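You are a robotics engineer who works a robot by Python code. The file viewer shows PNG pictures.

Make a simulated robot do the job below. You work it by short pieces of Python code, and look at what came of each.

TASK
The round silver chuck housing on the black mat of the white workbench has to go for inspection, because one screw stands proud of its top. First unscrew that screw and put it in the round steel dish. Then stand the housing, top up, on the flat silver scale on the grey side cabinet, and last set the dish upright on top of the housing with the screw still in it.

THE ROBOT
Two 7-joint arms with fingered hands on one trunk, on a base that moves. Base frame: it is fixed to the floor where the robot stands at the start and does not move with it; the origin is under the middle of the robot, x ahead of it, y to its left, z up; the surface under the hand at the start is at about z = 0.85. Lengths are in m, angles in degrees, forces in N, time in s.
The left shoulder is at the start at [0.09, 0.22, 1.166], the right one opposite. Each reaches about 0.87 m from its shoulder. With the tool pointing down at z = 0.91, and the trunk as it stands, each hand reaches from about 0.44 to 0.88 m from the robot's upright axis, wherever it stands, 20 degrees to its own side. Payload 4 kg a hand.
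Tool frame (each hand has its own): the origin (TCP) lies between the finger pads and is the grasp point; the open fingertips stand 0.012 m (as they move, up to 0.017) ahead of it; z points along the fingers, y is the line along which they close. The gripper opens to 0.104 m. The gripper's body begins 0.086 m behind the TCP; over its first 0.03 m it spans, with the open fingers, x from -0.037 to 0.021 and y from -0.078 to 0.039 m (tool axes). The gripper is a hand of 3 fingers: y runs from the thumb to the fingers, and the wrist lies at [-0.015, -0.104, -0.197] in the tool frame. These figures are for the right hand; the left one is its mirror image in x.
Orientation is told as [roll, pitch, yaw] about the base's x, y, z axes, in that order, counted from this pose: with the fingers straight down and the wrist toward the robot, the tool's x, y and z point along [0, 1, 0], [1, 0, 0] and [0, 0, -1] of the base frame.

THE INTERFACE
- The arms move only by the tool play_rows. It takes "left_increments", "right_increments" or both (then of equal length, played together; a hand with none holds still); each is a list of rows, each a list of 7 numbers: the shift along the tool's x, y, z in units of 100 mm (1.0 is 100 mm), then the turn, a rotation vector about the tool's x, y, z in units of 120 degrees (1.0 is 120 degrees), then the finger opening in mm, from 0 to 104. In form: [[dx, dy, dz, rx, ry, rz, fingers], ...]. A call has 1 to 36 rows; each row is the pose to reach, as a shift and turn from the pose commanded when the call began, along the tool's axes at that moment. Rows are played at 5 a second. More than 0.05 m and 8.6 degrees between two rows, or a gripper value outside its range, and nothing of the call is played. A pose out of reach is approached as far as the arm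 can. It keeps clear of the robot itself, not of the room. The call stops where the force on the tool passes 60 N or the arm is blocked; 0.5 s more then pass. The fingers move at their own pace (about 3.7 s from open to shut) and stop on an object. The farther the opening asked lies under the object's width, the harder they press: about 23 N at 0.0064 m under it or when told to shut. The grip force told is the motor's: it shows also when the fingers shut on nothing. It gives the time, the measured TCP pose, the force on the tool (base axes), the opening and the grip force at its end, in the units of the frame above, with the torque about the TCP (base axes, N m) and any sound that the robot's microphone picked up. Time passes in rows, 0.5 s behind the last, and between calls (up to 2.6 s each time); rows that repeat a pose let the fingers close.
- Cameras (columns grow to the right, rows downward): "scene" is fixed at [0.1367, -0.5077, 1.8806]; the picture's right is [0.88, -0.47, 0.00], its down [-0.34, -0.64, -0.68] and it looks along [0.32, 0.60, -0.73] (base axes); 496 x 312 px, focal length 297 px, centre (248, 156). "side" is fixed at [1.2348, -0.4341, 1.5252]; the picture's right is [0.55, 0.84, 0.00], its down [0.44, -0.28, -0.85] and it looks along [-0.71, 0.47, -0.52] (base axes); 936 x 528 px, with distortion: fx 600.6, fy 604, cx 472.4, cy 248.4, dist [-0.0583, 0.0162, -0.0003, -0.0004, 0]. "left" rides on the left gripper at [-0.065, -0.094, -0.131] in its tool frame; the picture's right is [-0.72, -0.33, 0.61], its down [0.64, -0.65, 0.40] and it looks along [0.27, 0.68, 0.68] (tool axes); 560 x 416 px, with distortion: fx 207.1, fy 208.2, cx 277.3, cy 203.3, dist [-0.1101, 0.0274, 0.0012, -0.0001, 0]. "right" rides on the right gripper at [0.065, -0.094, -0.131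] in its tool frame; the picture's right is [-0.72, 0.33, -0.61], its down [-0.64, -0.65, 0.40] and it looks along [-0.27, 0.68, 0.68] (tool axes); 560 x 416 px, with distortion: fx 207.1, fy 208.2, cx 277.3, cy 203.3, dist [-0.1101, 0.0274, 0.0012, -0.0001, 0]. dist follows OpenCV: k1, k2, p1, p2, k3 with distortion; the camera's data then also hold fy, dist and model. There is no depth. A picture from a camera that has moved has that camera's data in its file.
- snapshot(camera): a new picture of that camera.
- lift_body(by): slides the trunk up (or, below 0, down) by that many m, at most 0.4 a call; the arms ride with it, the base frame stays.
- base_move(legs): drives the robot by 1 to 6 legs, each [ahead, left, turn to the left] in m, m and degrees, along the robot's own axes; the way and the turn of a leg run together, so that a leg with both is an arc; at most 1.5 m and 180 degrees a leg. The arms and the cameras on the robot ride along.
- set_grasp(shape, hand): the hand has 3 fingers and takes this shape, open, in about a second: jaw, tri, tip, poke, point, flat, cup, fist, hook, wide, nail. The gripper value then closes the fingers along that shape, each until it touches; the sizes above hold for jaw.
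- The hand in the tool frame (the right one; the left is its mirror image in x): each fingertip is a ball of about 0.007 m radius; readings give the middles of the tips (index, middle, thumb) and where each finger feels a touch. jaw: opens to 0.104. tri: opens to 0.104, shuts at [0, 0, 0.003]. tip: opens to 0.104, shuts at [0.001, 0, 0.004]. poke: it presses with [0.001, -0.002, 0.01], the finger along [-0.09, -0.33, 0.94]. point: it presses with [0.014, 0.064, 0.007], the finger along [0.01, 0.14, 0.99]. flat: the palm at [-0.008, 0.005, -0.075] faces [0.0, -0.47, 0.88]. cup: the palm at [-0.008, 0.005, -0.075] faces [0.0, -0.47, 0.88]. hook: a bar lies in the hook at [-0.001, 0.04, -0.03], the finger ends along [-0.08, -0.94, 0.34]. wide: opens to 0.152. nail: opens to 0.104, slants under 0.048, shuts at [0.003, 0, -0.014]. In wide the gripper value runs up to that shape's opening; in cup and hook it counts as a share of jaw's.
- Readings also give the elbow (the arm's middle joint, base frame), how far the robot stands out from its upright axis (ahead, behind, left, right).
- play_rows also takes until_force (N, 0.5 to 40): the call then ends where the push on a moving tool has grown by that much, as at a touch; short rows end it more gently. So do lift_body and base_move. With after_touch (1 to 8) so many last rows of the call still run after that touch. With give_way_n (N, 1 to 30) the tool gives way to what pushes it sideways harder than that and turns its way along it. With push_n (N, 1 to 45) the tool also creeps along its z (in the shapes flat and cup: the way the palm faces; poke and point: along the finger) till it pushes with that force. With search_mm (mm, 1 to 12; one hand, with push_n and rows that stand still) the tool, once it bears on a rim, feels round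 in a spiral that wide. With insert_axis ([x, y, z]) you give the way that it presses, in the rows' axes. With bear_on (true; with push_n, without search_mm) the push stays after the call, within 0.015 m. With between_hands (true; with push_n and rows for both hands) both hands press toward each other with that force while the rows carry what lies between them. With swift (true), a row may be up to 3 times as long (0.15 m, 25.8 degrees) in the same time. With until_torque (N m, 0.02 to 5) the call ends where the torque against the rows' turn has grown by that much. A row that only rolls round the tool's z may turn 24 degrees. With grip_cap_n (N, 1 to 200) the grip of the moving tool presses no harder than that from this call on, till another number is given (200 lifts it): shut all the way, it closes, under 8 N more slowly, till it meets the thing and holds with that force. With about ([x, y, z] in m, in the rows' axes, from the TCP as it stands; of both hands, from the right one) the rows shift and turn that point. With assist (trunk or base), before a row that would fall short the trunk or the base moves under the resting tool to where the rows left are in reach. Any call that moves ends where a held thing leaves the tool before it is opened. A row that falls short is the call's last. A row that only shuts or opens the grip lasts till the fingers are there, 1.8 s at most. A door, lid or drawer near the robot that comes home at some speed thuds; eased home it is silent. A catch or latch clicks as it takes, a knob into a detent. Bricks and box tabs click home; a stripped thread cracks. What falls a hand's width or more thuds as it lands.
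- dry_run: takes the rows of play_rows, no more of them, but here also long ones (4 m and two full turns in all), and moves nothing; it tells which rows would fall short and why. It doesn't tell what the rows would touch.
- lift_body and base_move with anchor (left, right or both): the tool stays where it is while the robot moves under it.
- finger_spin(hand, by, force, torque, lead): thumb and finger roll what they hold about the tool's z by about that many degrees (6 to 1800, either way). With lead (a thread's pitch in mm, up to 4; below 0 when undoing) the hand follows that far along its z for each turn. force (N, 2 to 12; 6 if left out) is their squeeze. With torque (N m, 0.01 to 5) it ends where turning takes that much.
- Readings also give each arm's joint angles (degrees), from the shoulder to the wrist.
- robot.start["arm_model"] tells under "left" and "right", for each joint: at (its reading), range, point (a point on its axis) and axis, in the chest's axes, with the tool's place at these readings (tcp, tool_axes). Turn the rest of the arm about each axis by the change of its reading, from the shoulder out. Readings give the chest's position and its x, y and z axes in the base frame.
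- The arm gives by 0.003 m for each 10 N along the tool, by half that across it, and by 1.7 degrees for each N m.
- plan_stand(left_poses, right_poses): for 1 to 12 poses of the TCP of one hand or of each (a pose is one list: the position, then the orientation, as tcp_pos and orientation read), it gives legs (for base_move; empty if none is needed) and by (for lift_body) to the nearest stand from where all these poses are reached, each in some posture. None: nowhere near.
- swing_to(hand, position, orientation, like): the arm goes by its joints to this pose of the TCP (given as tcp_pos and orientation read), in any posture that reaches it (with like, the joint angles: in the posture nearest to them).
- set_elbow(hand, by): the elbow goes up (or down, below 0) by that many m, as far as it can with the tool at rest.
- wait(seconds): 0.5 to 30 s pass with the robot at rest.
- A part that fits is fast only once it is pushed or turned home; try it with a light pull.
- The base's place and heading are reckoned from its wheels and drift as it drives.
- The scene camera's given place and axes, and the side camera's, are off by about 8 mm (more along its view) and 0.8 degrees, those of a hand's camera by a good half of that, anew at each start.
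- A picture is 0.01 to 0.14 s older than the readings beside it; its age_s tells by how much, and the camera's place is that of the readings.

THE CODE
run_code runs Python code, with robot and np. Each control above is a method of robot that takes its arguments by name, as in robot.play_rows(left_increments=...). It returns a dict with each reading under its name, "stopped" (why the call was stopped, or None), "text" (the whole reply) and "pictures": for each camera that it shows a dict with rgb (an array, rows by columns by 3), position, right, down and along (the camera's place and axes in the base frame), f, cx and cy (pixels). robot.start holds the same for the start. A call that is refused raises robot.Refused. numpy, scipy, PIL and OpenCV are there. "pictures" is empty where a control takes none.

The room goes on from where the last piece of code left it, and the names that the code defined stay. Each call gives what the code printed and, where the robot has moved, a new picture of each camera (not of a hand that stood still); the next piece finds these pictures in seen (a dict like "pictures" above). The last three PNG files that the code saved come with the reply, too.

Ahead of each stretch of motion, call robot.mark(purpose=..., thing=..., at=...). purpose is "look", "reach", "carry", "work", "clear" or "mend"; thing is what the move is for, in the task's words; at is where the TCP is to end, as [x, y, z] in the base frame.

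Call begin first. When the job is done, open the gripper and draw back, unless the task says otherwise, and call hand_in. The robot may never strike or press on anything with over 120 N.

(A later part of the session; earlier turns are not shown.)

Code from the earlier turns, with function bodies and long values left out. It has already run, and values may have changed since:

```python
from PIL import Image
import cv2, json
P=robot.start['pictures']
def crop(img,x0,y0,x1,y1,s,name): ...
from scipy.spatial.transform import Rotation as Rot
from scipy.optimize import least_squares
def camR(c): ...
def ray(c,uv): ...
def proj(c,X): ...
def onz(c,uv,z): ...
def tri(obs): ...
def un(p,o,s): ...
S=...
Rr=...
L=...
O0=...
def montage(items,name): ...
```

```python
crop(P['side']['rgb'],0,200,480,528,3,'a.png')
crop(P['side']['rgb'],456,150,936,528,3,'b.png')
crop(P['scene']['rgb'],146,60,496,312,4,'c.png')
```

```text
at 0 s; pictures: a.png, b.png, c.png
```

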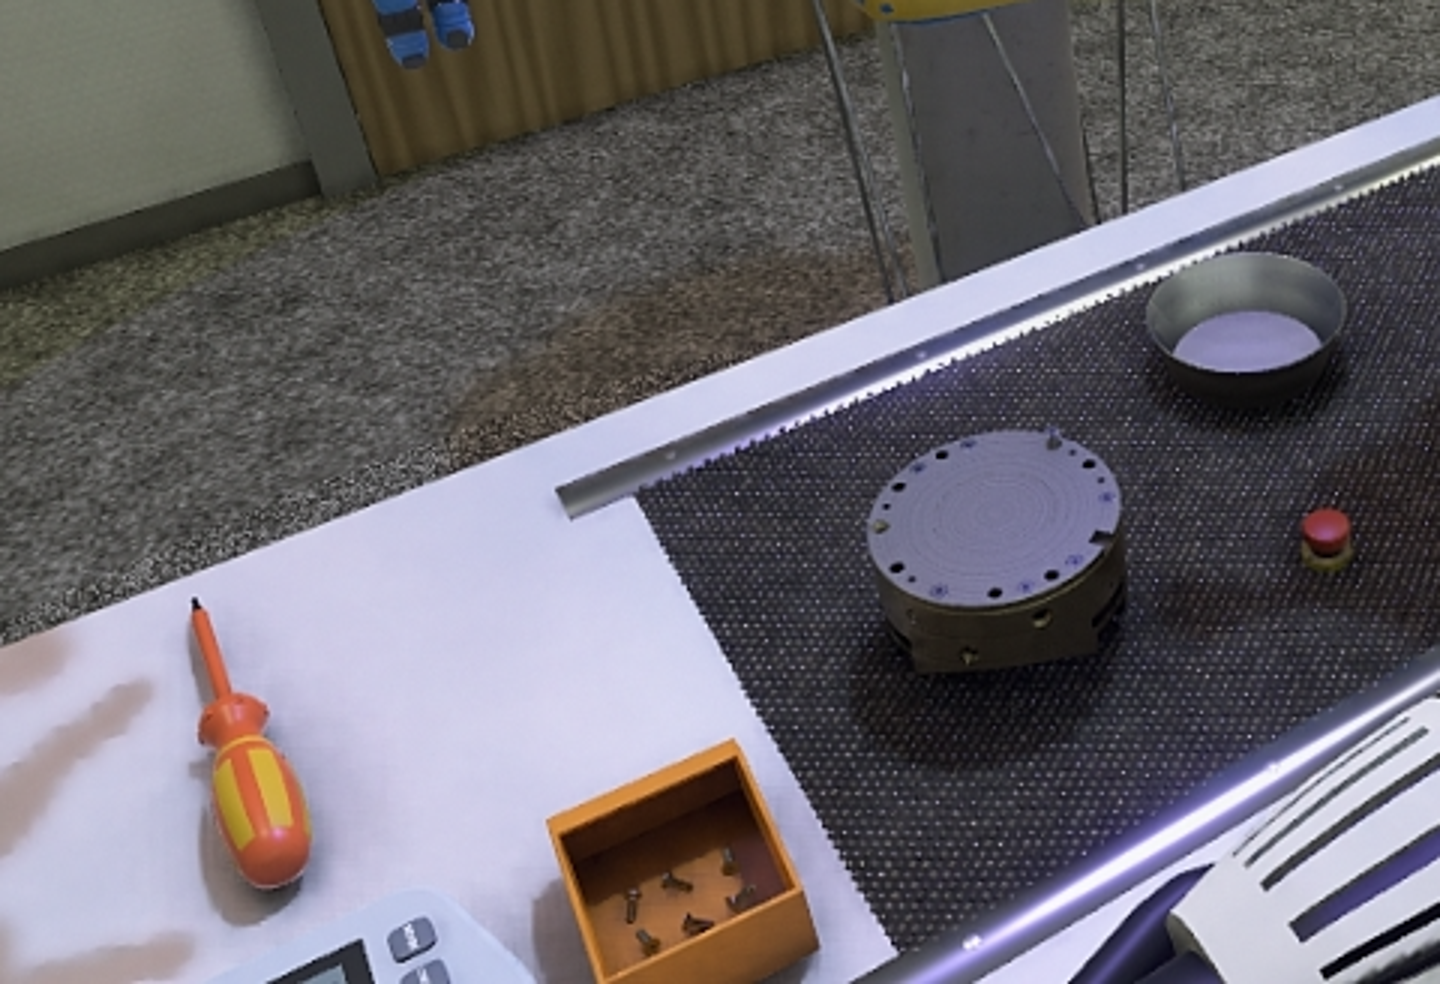

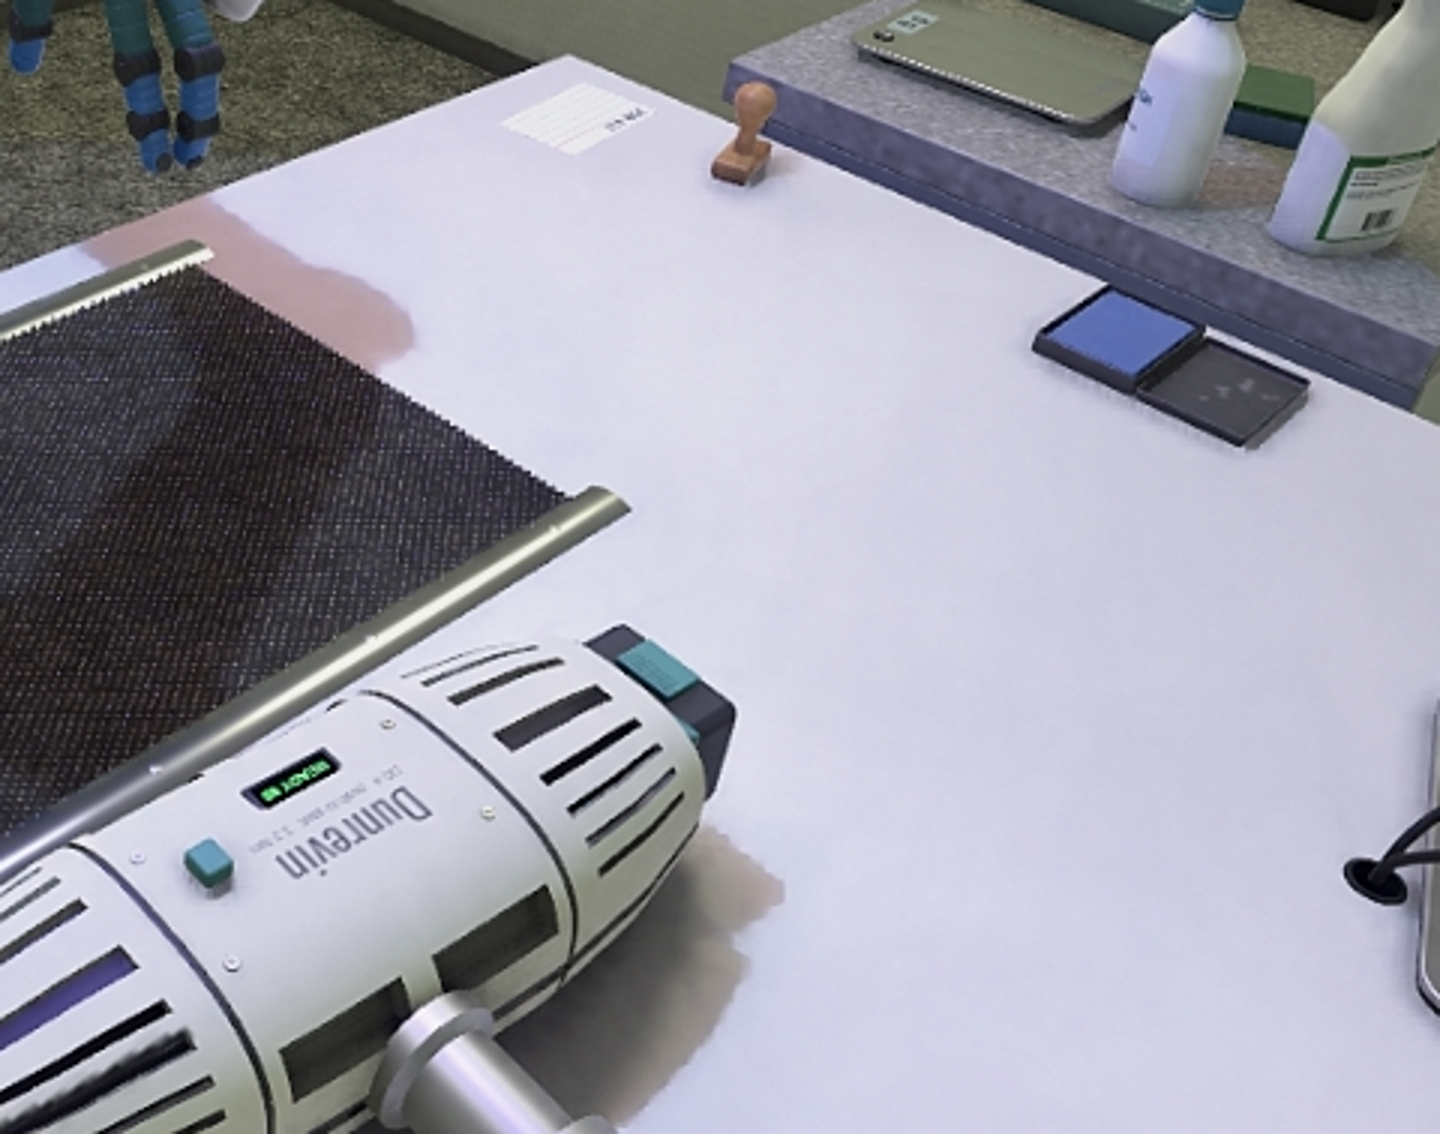

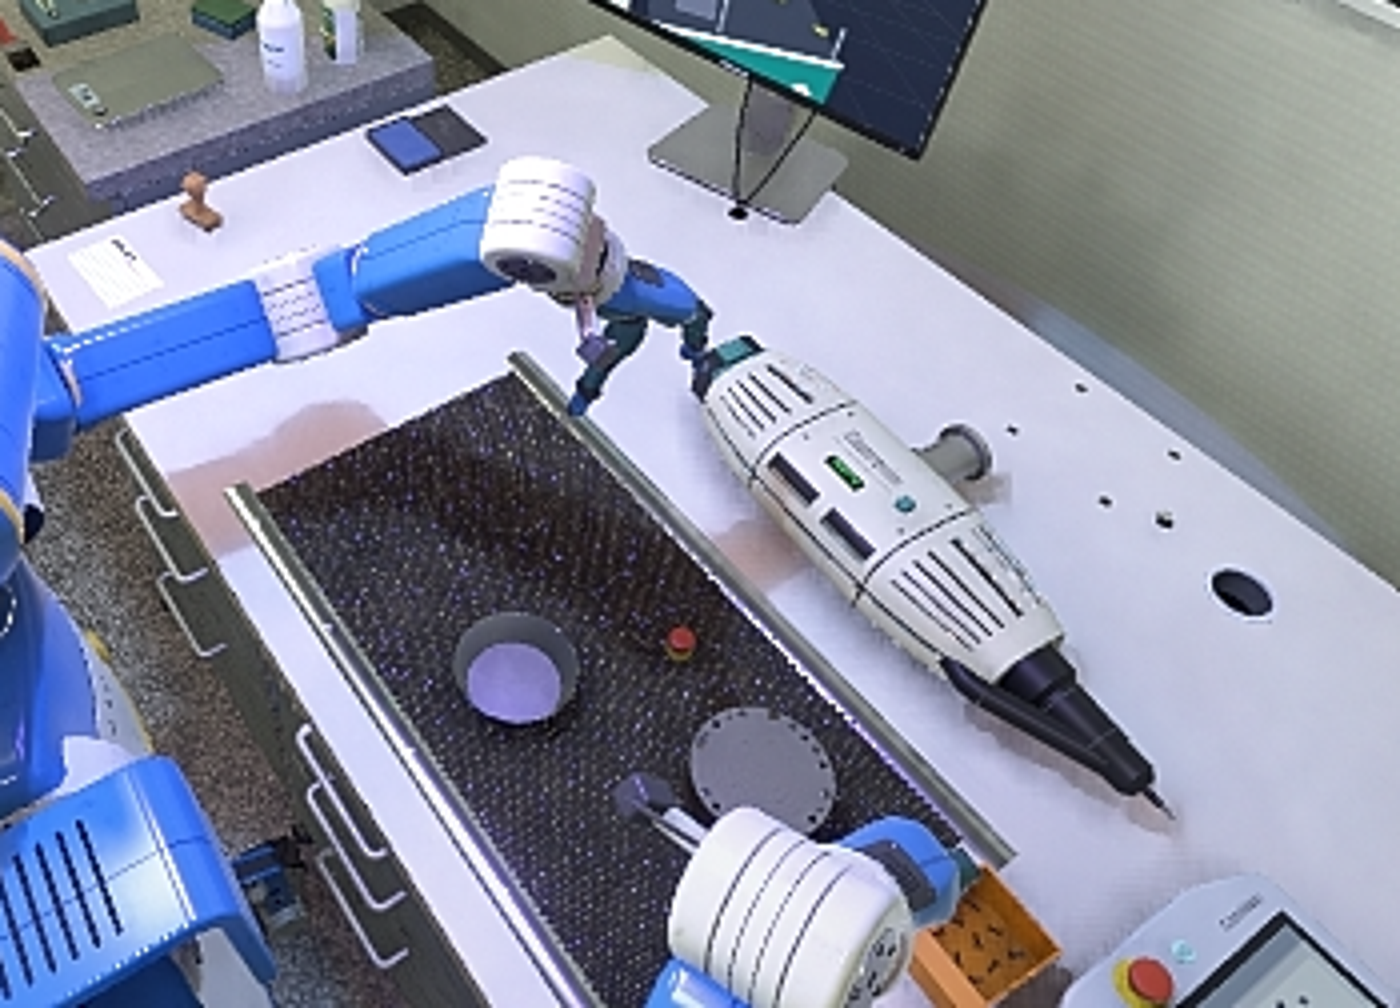

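```python
R0=np.array([[0,1,0],[1,0,0],[0,0,-1.]]).T
def toolR(o): return Rot.from_euler('xyz',o,degrees=True).as_matrix()@R0
def add(d,pts,o,s):
    for k,v in pts.items(): d[k]=un(v,o,s)
O0['scene']={}
add(O0['side'],dict(sdtip=(195,599),matFR=(636,495),rc1=(555,490),rc2=(572,519),rs=(671,456)),(0,200),3)
add(O0['side'],dict(teal=(209,858),i1=(1112,290),i2=(1047,340),i3=(1137,376),i4=(1197,327),cable=(1375,880),stamp=(755,103),p1=(586,82),p2=(499,124),p3=(574,154),p4=(655,111),m1=(388,723),m2=(488,813),m3=(139,858),m4=(232,963)),(456,150),3)
add(O0['side'],dict(cap=(886,228),sbut=(323,308),disp=(371,287),cab1=(68,353),led=(985,126),dial=(778,192)),(686,100),5)
add(O0['scene'],dict(teal=(905,502),red=(681,638),cable=(738,213),stamp=(194,183),h1=(1081,387),h2=(1012,430),h3=(1174,454),h4=(1105,501),hb=(1241,593),dtip=(1172,818),p1=(120,232),p2=(67,254),p3=(110,309),p4=(162,286)),(146,60),4)
add(O0['scene'],dict(i1=(1015,637),i2=(948,665),i3=(1022,735),i4=(1088,706),cap=(761,362),sbut=(406,620),disp=(377,590),cab1=(385,768),led=(294,252),dial=(383,372)),(120,10),8)
add(O0['scene'],dict(A=(666,427),B=(824,451),C=(852,498),D=(833,593),F=(665,571)),(230,180),7)
add(O0['right'],dict(teal=(580,201),h1=(676,171),h3=(741,232),h4=(708,257),hb=(794,328),dtip=(808,481),sdtip=(681,1096),matFR=(424,897),rc1=(447,970),rc2=(472,925),rs=(364,902),m1=(456,113),m3=(581,229),m2=(505,107),m4=(620,212)),(0,0),3)
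add(O0['left'],dict(teal=(576,425),red=(805,720),h1=(415,387),h2=(454,423),h3=(479,319),h4=(527,346),hb=(610,248),dtip=(939,166),m1=(477,552),m3=(616,426),m2=(448,508),m4=(573,390)),(140,0),3)
def tips(r,h): return np.array(r[h+'_tcp_pos'])+np.array(r[h+'_fingertips'])@toolR(r[h+'_orientation']).T
tr,tl=tips(robot.start,'right'),tips(robot.start,'left')
views=[(c,P[c],O0[c]) for c in O0]
known=[('side',P['side'],tr[1],un((290,615),(100,140),8),1.2),('side',P['side'],tr[0],un((412,565),(100,140),8),1.2),
('side',P['side'],tl[2],un((117,312),(450,130),8),1.2),('side',P['side'],tl[0],un((462,578),(450,130),8),1.2),('side',P['side'],tl[1],un((557,568),(450,130),8),1.2),
('right',P['right'],tr[0],un((855,565),(0,0),3),2),('right',P['right'],tr[2],un((700,958),(0,0),3),2.5),
('left',P['left'],tl[0],un((380,583),(140,0),3),2),('left',P['left'],tl[2],un((520,950),(140,0),3),2.5)]
for n,c,X,uv,s in known: print(n,proj(c,X)[0]-uv)
names=['side','scene','right','left']
def corr(c,d):
    R=camR(c); R2=R@Rot.from_rotvec(d[3:]).as_matrix(); c2=dict(c)
    c2['position']=np.array(c['position'])+R@d[:3]; c2['right'],c2['down'],c2['along']=R2.T; return c2
TOP=['A','s1','s2','f1','f2','B','f3','C','f4','s3','D','s4','E','f5','F','f6']
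FLAT=['h1','h2','h3','h4','hb','p1','p2','p3','p4','cable']
def bundle(extra=None):
    global CAL,PT
    keys=sorted({k for n,c,o in views for k in o if sum(k in o2 for _,_,o2 in views)>1})
    X0=np.array([tri([(c,o[k]) for n,c,o in views if k in o])[0] for k in keys])
    ix={k:i for i,k in enumerate(keys)}
    def f(p):
        d={n:p[6*i:6*i+6] for i,n in enumerate(names)}; X=p[24:].reshape(-1,3); r=[]
        for n,c,o in views:
            ks=[k for k in o if k in ix]
            r.append(((proj(corr(c,d[n]),X[[ix[k] for k in ks]])-np.array([o[k] for k in ks]))/0.4).ravel())
        for n,c,Xk,uv,s in known: r.append((proj(corr(c,d[n]),Xk)[0]-uv)/s)
        for n in names:
            s=1 if n in('side','scene') else .55
            r.append(d[n]/(s*np.array([.005,.005,.008,.008,.008,.008])))
        for G in (TOP,FLAT):
            z=X[[ix[k] for k in G if k in ix],2]; r.append((z-z.mean())/.0007)
        if extra: r.append(extra({k:X[ix[k]] for k in keys}))
        return np.concatenate(r)
    s=least_squares(f,np.r_[np.zeros(24),X0.ravel()],loss='soft_l1',x_scale=0.01,f_scale=1.5)
    CAL={n:s.x[6*i:6*i+6] for i,n in enumerate(names)}; PT=dict(zip(keys,s.x[24:].reshape(-1,3)))
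    cov=np.linalg.inv(s.jac.T@s.jac); sd=np.sqrt(np.diag(cov))[24:].reshape(-1,3)
    print('rms',np.sqrt(np.mean(s.fun**2)),'sd head',sd[ix['head']]); print(CAL)
bundle()
for k,v in PT.items(): print(k,v)
def C(n,c): return corr(c,CAL[n])
for n,c,X,uv,s in known: print(n,proj(C(n,c),X)[0]-uv)
```

```text
side [4.3697 9.6621]
side [ 3.816  11.0021]
side [2.1309 6.0151]
side [3.1427 4.9215]
side [2.4349 3.8809]
right [0.9126 8.3666]
right [ 6.8015 -5.945 ]
left [1.6338 1.5962]
left [2.3347 0.1197]
rms 4.340389210903874 sd head [0.0012 0.0008 0.0014]
{'side': array([ 0.0027,  0.0017,  0.0013, -0.0071,  0.0027, -0.0107]), 'scene': array([ 0.002 ,  0.0064,  0.0027, -0.0011, -0.0104, -0.0038]), 'right': array([ 0.0011,  0.0046,  0.013 , -0.0067,  0.0046,  0.0003]), 'left': array([ 0.002 , -0.0007, -0.0014, -0.0022, -0.0025, -0.001 ])}
A [ 0.592  -0.199   0.9262]
B [ 0.652  -0.2444  0.9264]
C [ 0.6484 -0.2705  0.9264]
D [ 0.6098 -0.3028  0.9264]
E [ 0.5581 -0.2838  0.9264]
F [ 0.547  -0.2579  0.9263]
br [ 0.5799 -0.3002  0.9264]
cab1 [0.3518 0.8658 0.8749]
cable [1.1135 0.4102 0.8567]
cap [0.6867 0.956  1.045 ]
dial [0.4923 1.2912 0.9289]
disp [0.4058 1.0488 0.8926]
dtip [ 0.8821 -0.4355  0.9089]
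f1 [ 0.618  -0.2013  0.9263]
f2 [ 0.6486 -0.2315  0.9263]
f3 [ 0.6523 -0.2572  0.9266]
f4 [ 0.6337 -0.2914  0.9263]
f5 [ 0.5506 -0.2714  0.9265]
f6 [ 0.5467 -0.2439  0.9266]
h1 [ 1.2641 -0.0318  0.8568]
h2 [ 1.1427 -0.0416  0.8567]
h3 [ 1.273  -0.1514  0.8567]
h4 [ 1.1529 -0.1615  0.8568]
hb [ 1.1798 -0.3055  0.8569]
head [ 0.5687 -0.2076  0.9341]
i1 [0.7734 0.7381 0.9017]
i2 [0.7321 0.7652 0.8292]
i3 [0.7958 0.7724 0.8309]
i4 [0.8318 0.7391 0.9026]
led [0.4887 1.5433 0.9205]
m1 [0.8487 0.     0.9631]
m2 [0.9089 0.0004 0.9628]
m3 [ 0.8505 -0.1329  0.9627]
m4 [ 0.9106 -0.1329  0.9638]
matFR [ 0.4059 -0.3895  0.8527]
p1 [0.2926 0.7505 0.8576]
p2 [0.2637 0.6724 0.8564]
p3 [0.3753 0.6448 0.856 ]
p4 [0.3983 0.7169 0.8572]
rc1 [ 0.3796 -0.4261  0.8535]
rc2 [ 0.4064 -0.423   0.8523]
red [ 0.643  -0.0949  0.8737]
rs [ 0.3876 -0.365   0.8556]
s1 [ 0.5795 -0.2021  0.9261]
s2 [ 0.6057 -0.1988  0.9263]
s3 [ 0.6203 -0.2995  0.9262]
s4 [ 0.5683 -0.2933  0.9263]
sbut [0.4118 0.9964 0.8944]
sdtip [ 0.3788 -0.598   0.8619]
stamp [0.4655 0.7435 0.9129]
teal [ 0.8705 -0.1138  0.9703]
side [-0.3487  0.3099]
side [-0.7723  1.8046]
side [-0.5639  0.3196]
side [-0.0085 -0.3398]
side [-0.6514 -1.2488]
right [-0.7077  1.7453]
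right [ 0.1335 -3.6265]
left [0.2892 1.9181]
left [-0.6986 -0.381 ]
at 0 s; pictures: none, as the robot has not moved
```

```python
add(O0['scene'],dict(i4=(1015,637),i1=(948,665),i2=(1022,735),i3=(1088,706)),(120,10),8)
add(O0['scene'],dict(p4=(120,232),p1=(67,254),p2=(110,309),p3=(162,286)),(146,60),4)
bundle()
for k,v in PT.items(): print(k,v,[np.round(proj(C(n,c),v)[0]-o[k],1) for n,c,o in views if k in o])
for n,c,X,uv,s in known: print(n,proj(C(n,c),X)[0]-uv)
def circ(pts):
    pts=np.array(pts)[:,:2]; s=least_squares(lambda p:np.linalg.norm(pts-p[:2],axis=1)-p[2],np.r_[pts.mean(0),.05]); return s.x,np.abs(s.fun).max()
print(circ([PT[k] for k in TOP]))
```

```text
rms 0.4326849360965531 sd head [0.0011 0.0008 0.0014]
{'side': array([ 0.0027,  0.0027,  0.0015, -0.0057,  0.0027, -0.0112]), 'scene': array([ 0.0029,  0.0047,  0.0018, -0.0018, -0.0113, -0.0022]), 'right': array([ 0.0012,  0.0045,  0.013 , -0.0071,  0.0039,  0.0006]), 'left': array([ 0.0019, -0.0007, -0.0014, -0.0025, -0.0023, -0.0006])}
A [ 0.5918 -0.1988  0.9262] [array([ 0.1, -0. ]), array([-0.1,  0. ]), array([ 0.1, -0.2]), array([-0.1,  0.1])]
B [ 0.6518 -0.2442  0.9264] [array([0.1, 0.1]), array([-0. ,  0.1]), array([ 0. , -0.1]), array([-0.3, -0.1])]
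C [ 0.6482 -0.2703  0.9264] [array([-0., -0.]), array([-0., -0.]), array([-0.,  0.]), array([0. , 0.1])]
D [ 0.6096 -0.3026  0.9263] [array([-0.1, -0.1]), array([-0. ,  0.1]), array([-0.1,  0. ]), array([0.2, 0.1])]
E [ 0.5579 -0.2836  0.9263] [array([ 0., -0.]), array([0., 0.])]
F [ 0.5469 -0.2577  0.9263] [array([ 0., -0.]), array([-0., -0.]), array([0.1, 0.1])]
br [ 0.5798 -0.3     0.9263] [array([ 0.2, -0.1]), array([0.2, 0.2])]
cab1 [0.3515 0.8656 0.8764] [array([-0.1,  0.1]), array([-0. , -0.3])]
cable [1.113  0.4109 0.8565] [array([ 0., -0.]), array([0. , 0.2])]
cap [0.6866 0.9552 1.0464] [array([ 0., -0.]), array([-0.,  0.])]
dial [0.4922 1.2901 0.9309] [array([-0. ,  0.1]), array([ 0. , -0.2])]
disp [0.4056 1.0483 0.8943] [array([-0.,  0.]), array([-0., -0.])]
dtip [ 0.882  -0.4355  0.9085] [array([0.4, 0. ]), array([0.1, 0.2]), array([-0. , -0.2])]
f1 [ 0.6179 -0.2011  0.9263] [array([0.2, 0. ]), array([ 0., -0.]), array([ 0.2, -0. ])]
f2 [ 0.6485 -0.2314  0.9263] [array([0.1, 0. ]), array([ 0.2, -0.2]), array([0.2, 0.1])]
f3 [ 0.6522 -0.257   0.9266] [array([0.1, 0.1]), array([-0.1,  0.2]), array([ 0. , -0.1])]
f4 [ 0.6335 -0.2913  0.9263] [array([-0. , -0.1]), array([0.1, 0.1]), array([-0.1,  0.1])]
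f5 [ 0.5504 -0.2712  0.9265] [array([0.1, 0.1]), array([-0. ,  0.1])]
f6 [ 0.5465 -0.2437  0.9266] [array([0.1, 0.1]), array([-0. ,  0.1])]
h1 [ 1.2638 -0.0318  0.8565] [array([0.1, 0.1]), array([-0.1,  0.2]), array([0., 0.])]
h2 [ 1.1425 -0.0416  0.8564] [array([ 0.1, -0.1]), array([-0.1, -0.1])]
h3 [ 1.2726 -0.1514  0.8564] [array([ 0.1, -0.1]), array([-0., -0.]), array([-0.1,  0.1])]
h4 [ 1.1526 -0.1615  0.8565] [array([-0. ,  0.1]), array([-0., -0.]), array([-0., -0.])]
hb [ 1.1794 -0.3054  0.8565] [array([0.1, 0.3]), array([0. , 0.1]), array([-0. , -0.3])]
head [ 0.5686 -0.2074  0.9341] [array([-0.1, -0. ]), array([ 0.5, -0.2]), array([-0. ,  0.4])]
i1 [0.7491 0.798  0.8703] [array([-0.,  0.]), array([-0. , -0.1])]
i2 [0.7588 0.7005 0.8671] [array([ 0., -0.]), array([0. , 0.1])]
i3 [0.8175 0.712  0.8668] [array([-0.1,  0.1]), array([-0. , -0.3])]
i4 [0.8082 0.8066 0.8683] [array([ 0., -0.]), array([0. , 0.1])]
led [0.4887 1.5417 0.9229] [array([-0.,  0.]), array([ 0., -0.])]
m1 [0.8485 0.0001 0.9631] [array([0., 0.]), array([-0.3, -0. ]), array([ 0. , -0.2])]
m2 [0.9087 0.0005 0.9628] [array([-0.1,  0.1]), array([-0. , -0.2]), array([-0.,  0.])]
m3 [ 0.8504 -0.1328  0.9626] [array([-0.1,  0.1]), array([-0.4, -0.1]), array([-0.1, -0.2])]
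m4 [ 0.9104 -0.1327  0.9637] [array([-0., -0.]), array([-0.1,  0.3]), array([-0.2, -0.1])]
matFR [ 0.4056 -0.3893  0.8527] [array([-0.3,  0.1]), array([-0.3, -0.2])]
p1 [0.285  0.7577 0.8565] [array([0., 0.]), array([-0.,  0.])]
p2 [0.3038 0.6311 0.8563] [array([-0.1, -0.1]), array([ 0.2, -0.2])]
p3 [0.3765 0.6437 0.8563] [array([-0.2,  0. ]), array([ 0.1, -0.6])]
p4 [0.3583 0.7644 0.8567] [array([0.2, 0.1]), array([-0.3,  0.6])]
rc1 [ 0.3794 -0.4258  0.8534] [array([-0.1,  0. ]), array([-0., -0.])]
rc2 [ 0.4062 -0.4228  0.8522] [array([-0.2,  0. ]), array([-0.2, -0.2])]
red [ 0.6428 -0.0947  0.8739] [array([0.2, 0. ]), array([ 0. , -0.2]), array([0.3, 0.1]), array([0.2, 0.2])]
rs [ 0.3874 -0.3647  0.8556] [array([ 0.2, -0.1]), array([0.2, 0.2])]
s1 [ 0.5793 -0.2019  0.9261] [array([ 0.1, -0.1]), array([ 0.1, -0.1])]
s2 [ 0.6056 -0.1986  0.9263] [array([ 0. , -0.1]), array([-0. ,  0.1]), array([-0. , -0.1])]
s3 [ 0.6202 -0.2993  0.9262] [array([-0.2, -0.2]), array([-0. ,  0.1]), array([-0.1, -0. ])]
s4 [ 0.5681 -0.2931  0.9262] [array([-0., -0.]), array([ 0., -0.])]
sbut [0.4116 0.996  0.8961] [array([ 0. , -0.1]), array([0. , 0.2])]
sdtip [ 0.3785 -0.5978  0.8617] [array([0.1, 0. ]), array([0.1, 0.1])]
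stamp [0.4653 0.7433 0.9142] [array([ 0.1, -0.1]), array([0. , 0.5])]
teal [ 0.8703 -0.1136  0.9702] [array([-0.,  0.]), array([-0. , -0.1]), array([-0.,  0.]), array([0. , 0.2])]
side [-0.3461  0.1263]
side [-0.7617  1.6372]
side [-0.4957  0.4546]
side [ 0.0539 -0.2615]
side [-0.5878 -1.1585]
right [-0.6305  1.7633]
right [ 0.2513 -3.6294]
left [0.3327 1.8536]
left [-0.5285 -0.4286]
(array([ 0.5993, -0.2508,  0.0529]), np.float64(0.00041246238954387865))
at 0 s; pictures: none, as the robot has not moved
```

```python
cs,cc,cr,cl=[C(n,P[n]) for n in names]
def fitcirc(obs,p0):
    def f(p): return np.array([np.linalg.norm(onz(c,uv,p[2])[:2]-p[:2])-p[3] for c,uv in obs])
    s=least_squares(f,p0); return s.x,np.abs(s.fun).max()
o=[(cs,un(p,(270,270),6)) for p in [(672,210),(1074,205),(875,85),(860,325),(730,120),(1020,120),(1020,285),(720,287)]]
o+=[(cl,un(p,(140,0),3)) for p in [(826,1005),(925,906),(1204,1160),(1110,1241),(1100,985),(920,1168)]]
o+=[(cc,un(p,(230,180),7)) for p in [(207,325),(425,330),(315,232)]]
o+=[(cr,un(p,(0,0),3)) for p in [(146,415),(10,496),(60,332)]]
print('dish rim',fitcirc(o,[.5,-.05,.89,.05]))
o=[(cs,un(p,(270,270),6)) for p in [(875,202),(730,280),(1022,268),(780,226),(970,222)]]
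o+=[(cl,un(p,(140,0),3)) for p in [(861,1005),(940,936),(1112,1095),(1030,1163)]]
o+=[(cc,un(p,(230,180),7)) for p in [(231,355),(391,355),(311,286)]]
print('dish floor',fitcirc(o,[.5,-.05,.86,.04]))
o=[(cs,un(p,(270,270),6)) for p in [(115,650),(622,585),(400,440),(330,793)]]
o+=[(cr,un(p,(100,110),8)) for p in [(184,425),(697,495),(410,249),(480,664)]]
o+=[(cl,un(p,(440,130),8)) for p in [(205,460),(730,140),(730,772)]]
print('housing top',fitcirc(o,[.6,-.25,.92,.06]))
for p in [(212,925),(575,885)]: print('housing foot',onz(cs,un(p,(270,270),6),.856))
for p in [(212,862),(565,822),(462,815),(318,890)]: print(onz(cs,un(p,(270,270),6),.88))
for z in (.89,.895,.90):
    print(z,'scale scene',[onz(cc,un(p,(120,10),8),z)[:2] for p in [(305,552),(405,660),(660,558),(555,462)]])
    print(z,'scale side',[onz(cs,un(p,(686,100),5),z)[:2] for p in [(400,240),(258,320),(660,460)]])
print('cab',[onz(cc,un(p,(120,10),8),.876)[:2] for p in [(385,768),(1075,520),(45,310)]])
print('table',onz(cs,un((570,55),(456,150),3),.854),onz(cs,un((0,648),(0,200),3),.853),onz(cs,un((900,303),(0,200),3),.853))
print('spray',onz(cc,un((892,510),(120,10),8),.876))
montage([(P['side']['rgb'],(339,334,363,358),22),(P['left']['rgb'],(504,207,528,231),22),(P['right']['rgb'],(115,146,139,170),22)],'a.png')
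im=np.clip((P['side']['rgb']/255.)**0.5*255,0,255)
im2=np.clip((P['right']['rgb']/255.)**0.5*255,0,255)
montage([(im,(280,335,385,435),8),(im2,(112,135,195,212),10)],'b.png')
```

```text
dish rim (array([ 0.4806, -0.0529,  0.8915,  0.0577]), np.float64(0.00229247004720462))
dish floor (array([ 0.4803, -0.0533,  0.8576,  0.0441]), np.float64(0.0009725700500796963))
housing top (array([ 0.5994, -0.2507,  0.9258,  0.0594]), np.float64(0.0006028286788496914))
housing foot [ 0.6081 -0.3032  0.856 ]
housing foot [ 0.6425 -0.2239  0.856 ]
[ 0.6122 -0.3011  0.88  ]
[ 0.6445 -0.2252  0.88  ]
[ 0.6294 -0.2451  0.88  ]
[ 0.6336 -0.283   0.88  ]
0.89 scale scene [array([0.3737, 1.1301]), array([0.3979, 0.9592]), array([0.6068, 0.9959]), array([0.5841, 1.163 ])]
0.89 scale side [array([0.3668, 1.1346]), array([0.3953, 0.9639]), array([0.6078, 0.9936])]
0.895 scale scene [array([0.3725, 1.1217]), array([0.3965, 0.9517]), array([0.6044, 0.9883]), array([0.5818, 1.1545])]
0.895 scale side [array([0.3737, 1.1222]), array([0.402 , 0.9529]), array([0.6128, 0.9823])]
0.9 scale scene [array([0.3713, 1.1134]), array([0.3952, 0.9443]), array([0.602 , 0.9806]), array([0.5796, 1.1461])]
0.9 scale side [array([0.3806, 1.1098]), array([0.4086, 0.9419]), array([0.6178, 0.9711])]
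cab [array([0.3507, 0.8633]), array([0.9165, 0.915 ]), array([0.2828, 1.6386])]
table [0.2328 0.7939 0.854 ] [ 0.3537 -0.686   0.853 ] [ 0.3147 -0.2085  0.853 ]
spray [0.7978 0.9949 0.876 ]
at 0 s; pictures: a.png, b.png
```

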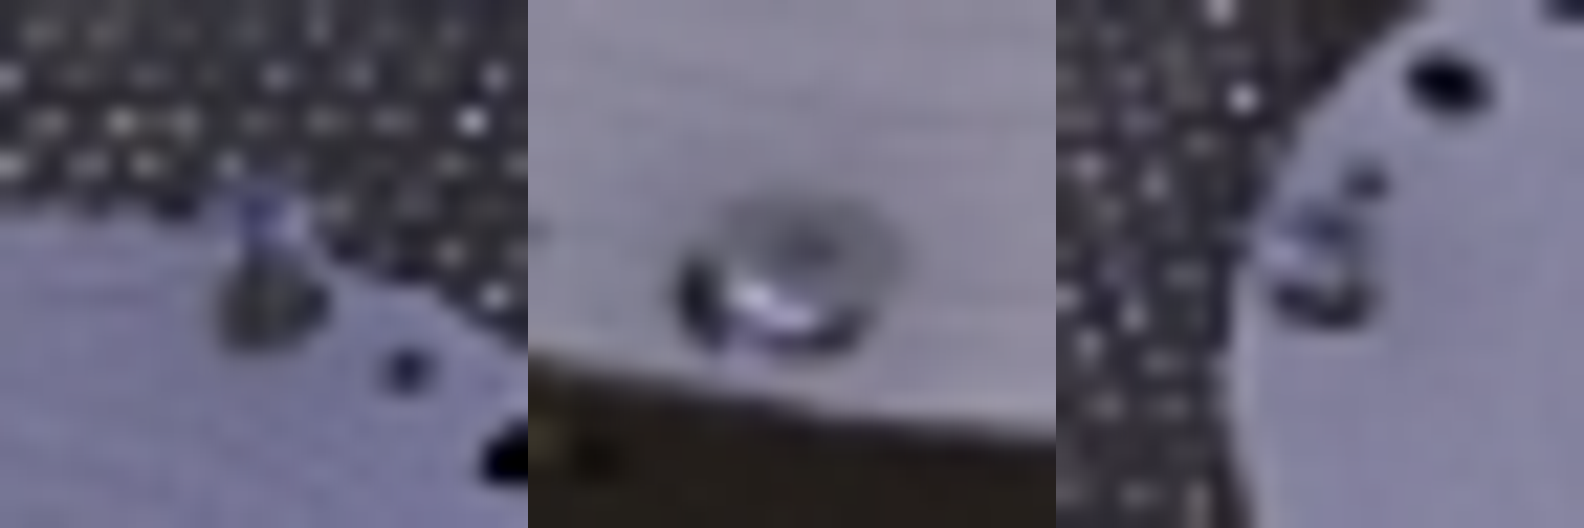

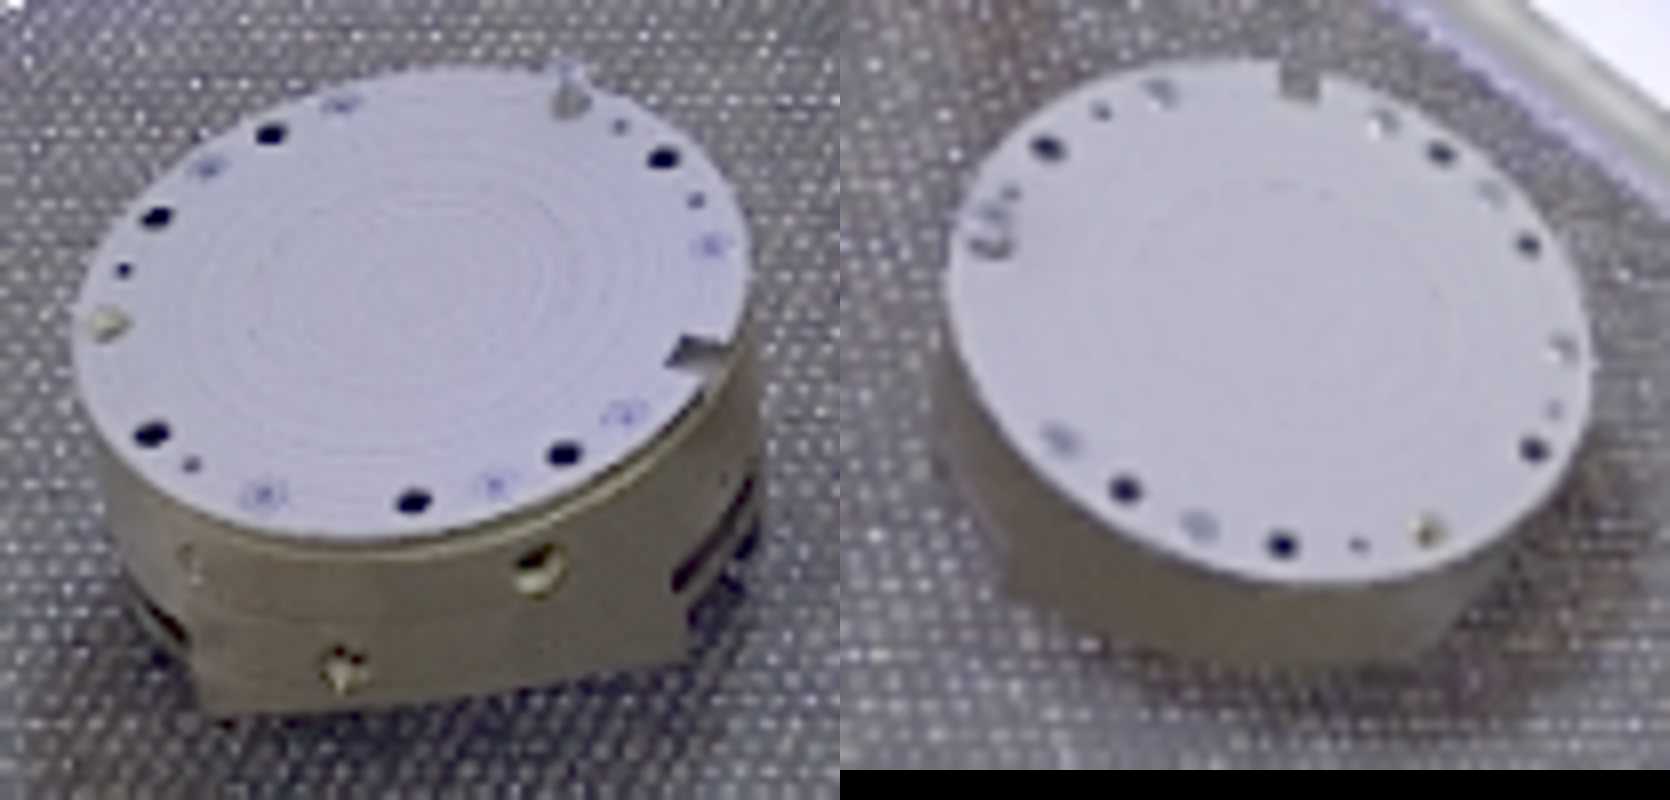

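```python
from scipy.spatial.transform import Slerp
from scipy.interpolate import CubicSpline, PchipInterpolator
last=robot.start
def pose(h,r=None):
    r=r or last; return np.array(r[h+'_tcp_pos']),toolR(r[h+'_orientation'])
def torows(h,ps,Rs,gs,start=None):
    p0,Rr0=start or pose(h)
    return [list(map(float,np.r_[Rr0.T@(p-p0)*10,Rot.from_matrix(Rr0.T@R).as_rotvec(degrees=True)/120,g])) for p,R,g in zip(ps,Rs,gs)]
def bez(ctrl,t):
    c=[np.array(x,float) for x in ctrl]
    while len(c)>1: c=[a*(1-t)+b*t for a,b in zip(c[:-1],c[1:])]
    return c[0]
def path(h,ctrl,ori,g,n,rot_end=1.0,rot_start=0.0,start=None):
    p0,Ra=start or pose(h); Rb=Ra if ori is None else toolR(ori)
    sl=Slerp([0,1],Rot.from_matrix([Ra,Rb]))
    tt=np.linspace(0,1,200); pts=np.array([bez([p0]+list(ctrl),t) for t in tt])
    s=np.r_[0,np.cumsum(np.linalg.norm(np.diff(pts,axis=0),axis=1))]+tt*1e-9; s/=s[-1]
    u=np.arange(1,n+1)/n; e=0.5-0.5*np.cos(np.pi*u); e=0.75*e+0.25*u
    ps=[bez([p0]+list(ctrl),np.interp(x,s,tt)) for x in e]
    Rs=sl(np.clip((e-rot_start)/(rot_end-rot_start),0,1)).as_matrix()
    return torows(h,ps,Rs,[g]*n,start)
def show(r,hands=('right',)):
    global last; last=r
    print('t',r['time_s'],'stopped',r['stopped'])
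    for k,v in r.items():
        if k in('text','pictures','time_s','stopped'): continue
        if any(k.startswith(h) for h in hands) or not(k.startswith('left') or k.startswith('right')): print(' ',k,v)
HEAD=PT['head'].copy()
rows=path('right',[[0.56,-0.22,1.10],[HEAD[0],HEAD[1],0.966]],[0,0,35],24,14)
print(robot.dry_run(right_increments=rows)['text'])
print(robot.plan_stand(right_poses=[[0.5686,-0.2074,0.937,0,0,35],[0.48,-0.053,0.875,0,0,45],[0.5994,-0.2507,0.89,0,0,20]],left_poses=[[0.48,-0.053,0.87,0,0,-40]])['text'])
```

```text
every row is in reach
right fingertips at the last pose, as now bent (base frame): [[0.611, -0.168, 0.966], [0.621, -0.181, 0.965], [0.518, -0.24, 0.967]]
legs: []
by: 0.0
at 0 s; pictures: scene, side
```

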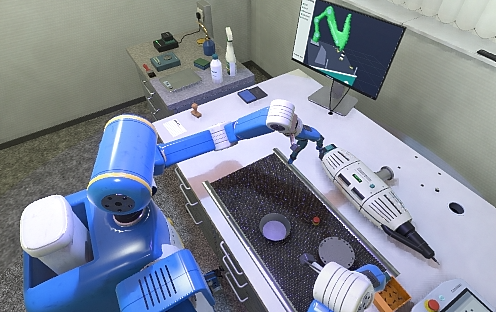

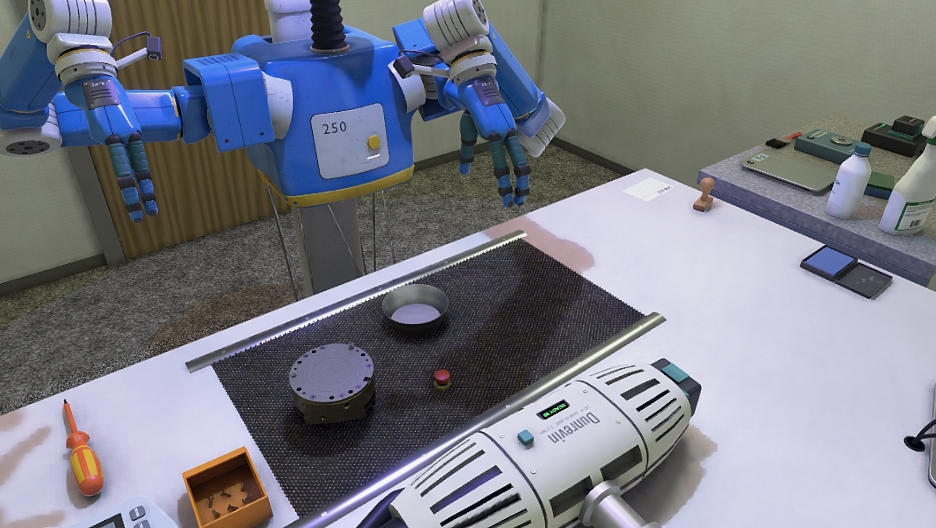

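```python
robot.mark(purpose='reach',thing='screw',at=[float(HEAD[0]),float(HEAD[1]),0.937])
show(robot.set_grasp(shape='tip',hand='right'))
rows=path('right',[[0.56,-0.22,1.10],[HEAD[0],HEAD[1],0.960]],[0,0,35],22,14)
show(robot.play_rows(right_increments=rows))
```

```text
t 0.9 stopped None
  right_tcp_pos [0.4479, -0.4184, 1.1873]
  right_orientation [0.1, 0.1, 0.0]
  right_wrist_force [-0.3, 0.3, 0.1]
  right_moment [0.04, -0.01, 0.03]
  right_opening 0.1033
  right_gripper_force 0.1
  right_shape tip
  right_fingertips [[0.0001, 0.0576, 0.0023], [-0.0089, -0.0027, -0.0432], [0.0004, -0.0595, 0.0015]]
  right_joint angles [5.3, 96.3, 33.9, 110.5, 94.8, -90.1, 25.2]
  right_elbow [0.0994, -0.54, 1.2039]
  trunk travel left (down, up) [-0.564, 0.376]
  robot x, y, heading [0.0042, 0.0018, -0.3]
  stands out [0.688, 0.305, 0.307, 0.61]
  chest position [0.003, -0.0023, 1.1492]
  chest axes [[1.0, 0.0, -0.0024], [0.0, 1.0, 0.0019], [0.0024, -0.0019, 1.0]]
t 5.0 stopped None
  right_tcp_pos [0.5679, -0.2062, 0.9621]
  right_orientation [-0.1, 0.0, 35.2]
  right_wrist_force [-0.6, -0.3, 0.6]
  right_moment [-0.01, 0.01, 0.0]
  right_opening 0.0223
  right_gripper_force 0.1
  right_shape tip
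  right_fingertips [[0.0006, 0.0169, 0.0039], [-0.0088, -0.0045, -0.0468], [0.0, -0.0174, 0.0036]]
  right_joint angles [-56.9, 146.5, 44.2, 104.8, 120.1, -19.3, 1.2]
  right_elbow [0.2489, -0.4137, 1.3246]
  right joints allow a turn about the tool's z of [0.0, -10.0]
  trunk travel left (down, up) [-0.564, 0.376]
  robot x, y, heading [0.0042, 0.0018, -0.3]
  stands out [0.688, 0.304, 0.308, 0.497]
  chest position [0.0036, -0.0007, 1.1479]
  chest axes [[1.0, 0.0, -0.0028], [0.0, 1.0, 0.0011], [0.0028, -0.0011, 1.0]]
at 5 s; pictures: scene, right, side
```

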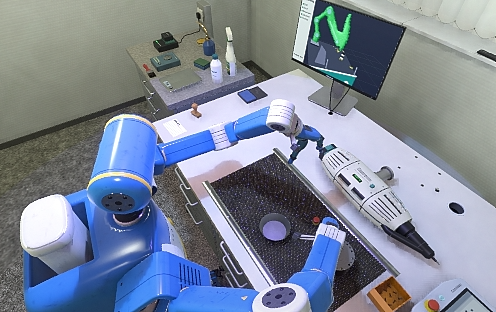

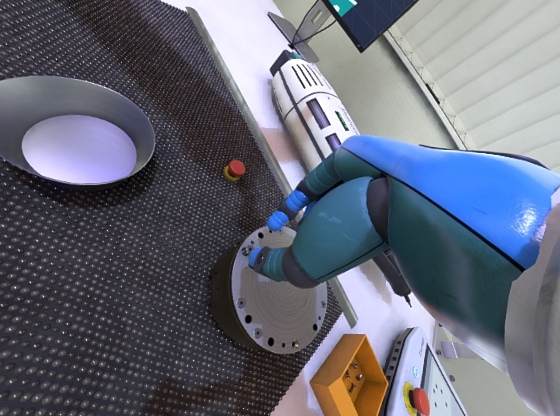

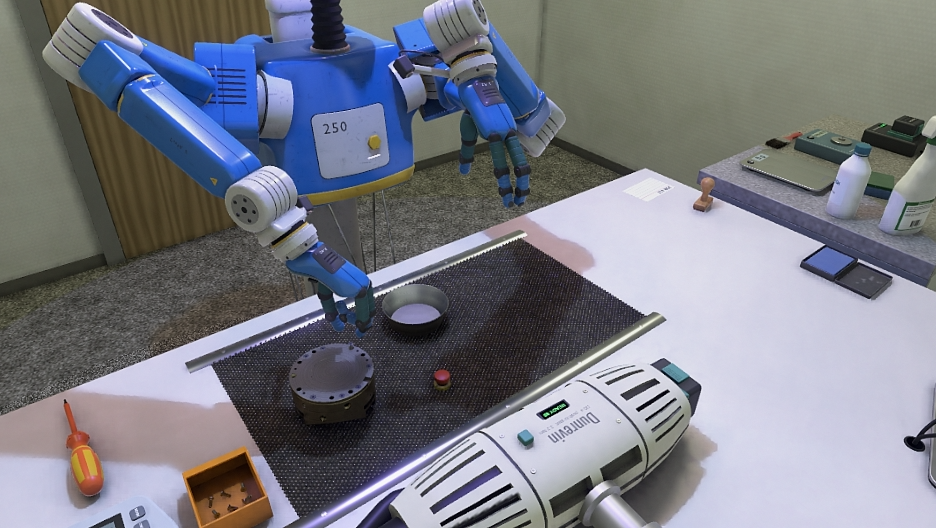

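```python
V1={k:dict(v) for k,v in seen.items()}; r1=last
from PIL import ImageDraw
def overlay(n,c,box,s,pts,name,gamma=1.0):
    img=np.clip((c['rgb']/255.)**gamma*255,0,255).astype(np.uint8)
    im=Image.fromarray(img).crop(box).resize(((box[2]-box[0])*s,(box[3]-box[1])*s),Image.BICUBIC); d=ImageDraw.Draw(im)
    for k,X in pts.items():
        for u in (proj(C(n,c),X)+0.5-np.array(box[:2]))*s:
            d.ellipse([u[0]-2,u[1]-2,u[0]+2,u[1]+2],fill='red')
        d.text((u[0]+4,u[1]+4),k,fill='yellow')
    im.save(name)
t=tips(last,'right')
pts={k:PT[k] for k in TOP+['head','red','br']}; pts.update(idx=t[0],th=t[2])
overlay('right',V1['right'],(215,195,345,365),8,pts,'a.png')
overlay('side',V1['side'],(300,295,390,385),12,pts,'b.png',0.7)
crop(V1['right']['rgb'],230,205,300,280,16,'c.png')
print(last['text'])
```

```text
time_s: 5.0
left_tcp_pos: [0.6116, 0.0022, 1.1605]
left_orientation: [0.1, 0.2, 0.2]
left_wrist_force: [0.6, -0.1, 0.6]
left_moment: [0.04, -0.02, 0.03]
left_opening: 0.1036
left_gripper_force: 0.1
left_shape: jaw
left_fingertips: [[-0.0064, 0.0578, 0.0027], [0.0112, 0.0592, 0.0037], [-0.0004, -0.0594, 0.0025]]
left_joint angles: [80.5, 21.3, -27.7, 88.7, 38.1, -115.5, 50.4]
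left_elbow: [0.4127, 0.237, 1.146]
right_tcp_pos: [0.5679, -0.2062, 0.9621]
right_orientation: [-0.1, 0.0, 35.2]
right_wrist_force: [-0.6, -0.3, 0.6]
right_moment: [-0.01, 0.01, 0.0]
right_opening: 0.0223
right_gripper_force: 0.1
right_shape: tip
right_fingertips: [[0.0006, 0.0169, 0.0039], [-0.0088, -0.0045, -0.0468], [0.0, -0.0174, 0.0036]]
right_joint angles: [-56.9, 146.5, 44.2, 104.8, 120.1, -19.3, 1.2]
right_elbow: [0.2489, -0.4137, 1.3246]
right joints allow a turn about the tool's z of: [0.0, -10.0]
trunk travel left (down, up): [-0.564, 0.376]
robot x, y, heading: [0.0042, 0.0018, -0.3]
stands out: [0.688, 0.304, 0.308, 0.497]
chest position: [0.0036, -0.0007, 1.1479]
chest axes: [[1.0, 0.0, -0.0028], [0.0, 1.0, 0.0011], [0.0028, -0.0011, 1.0]]
at 5 s; pictures: a.png, b.png, c.png
```

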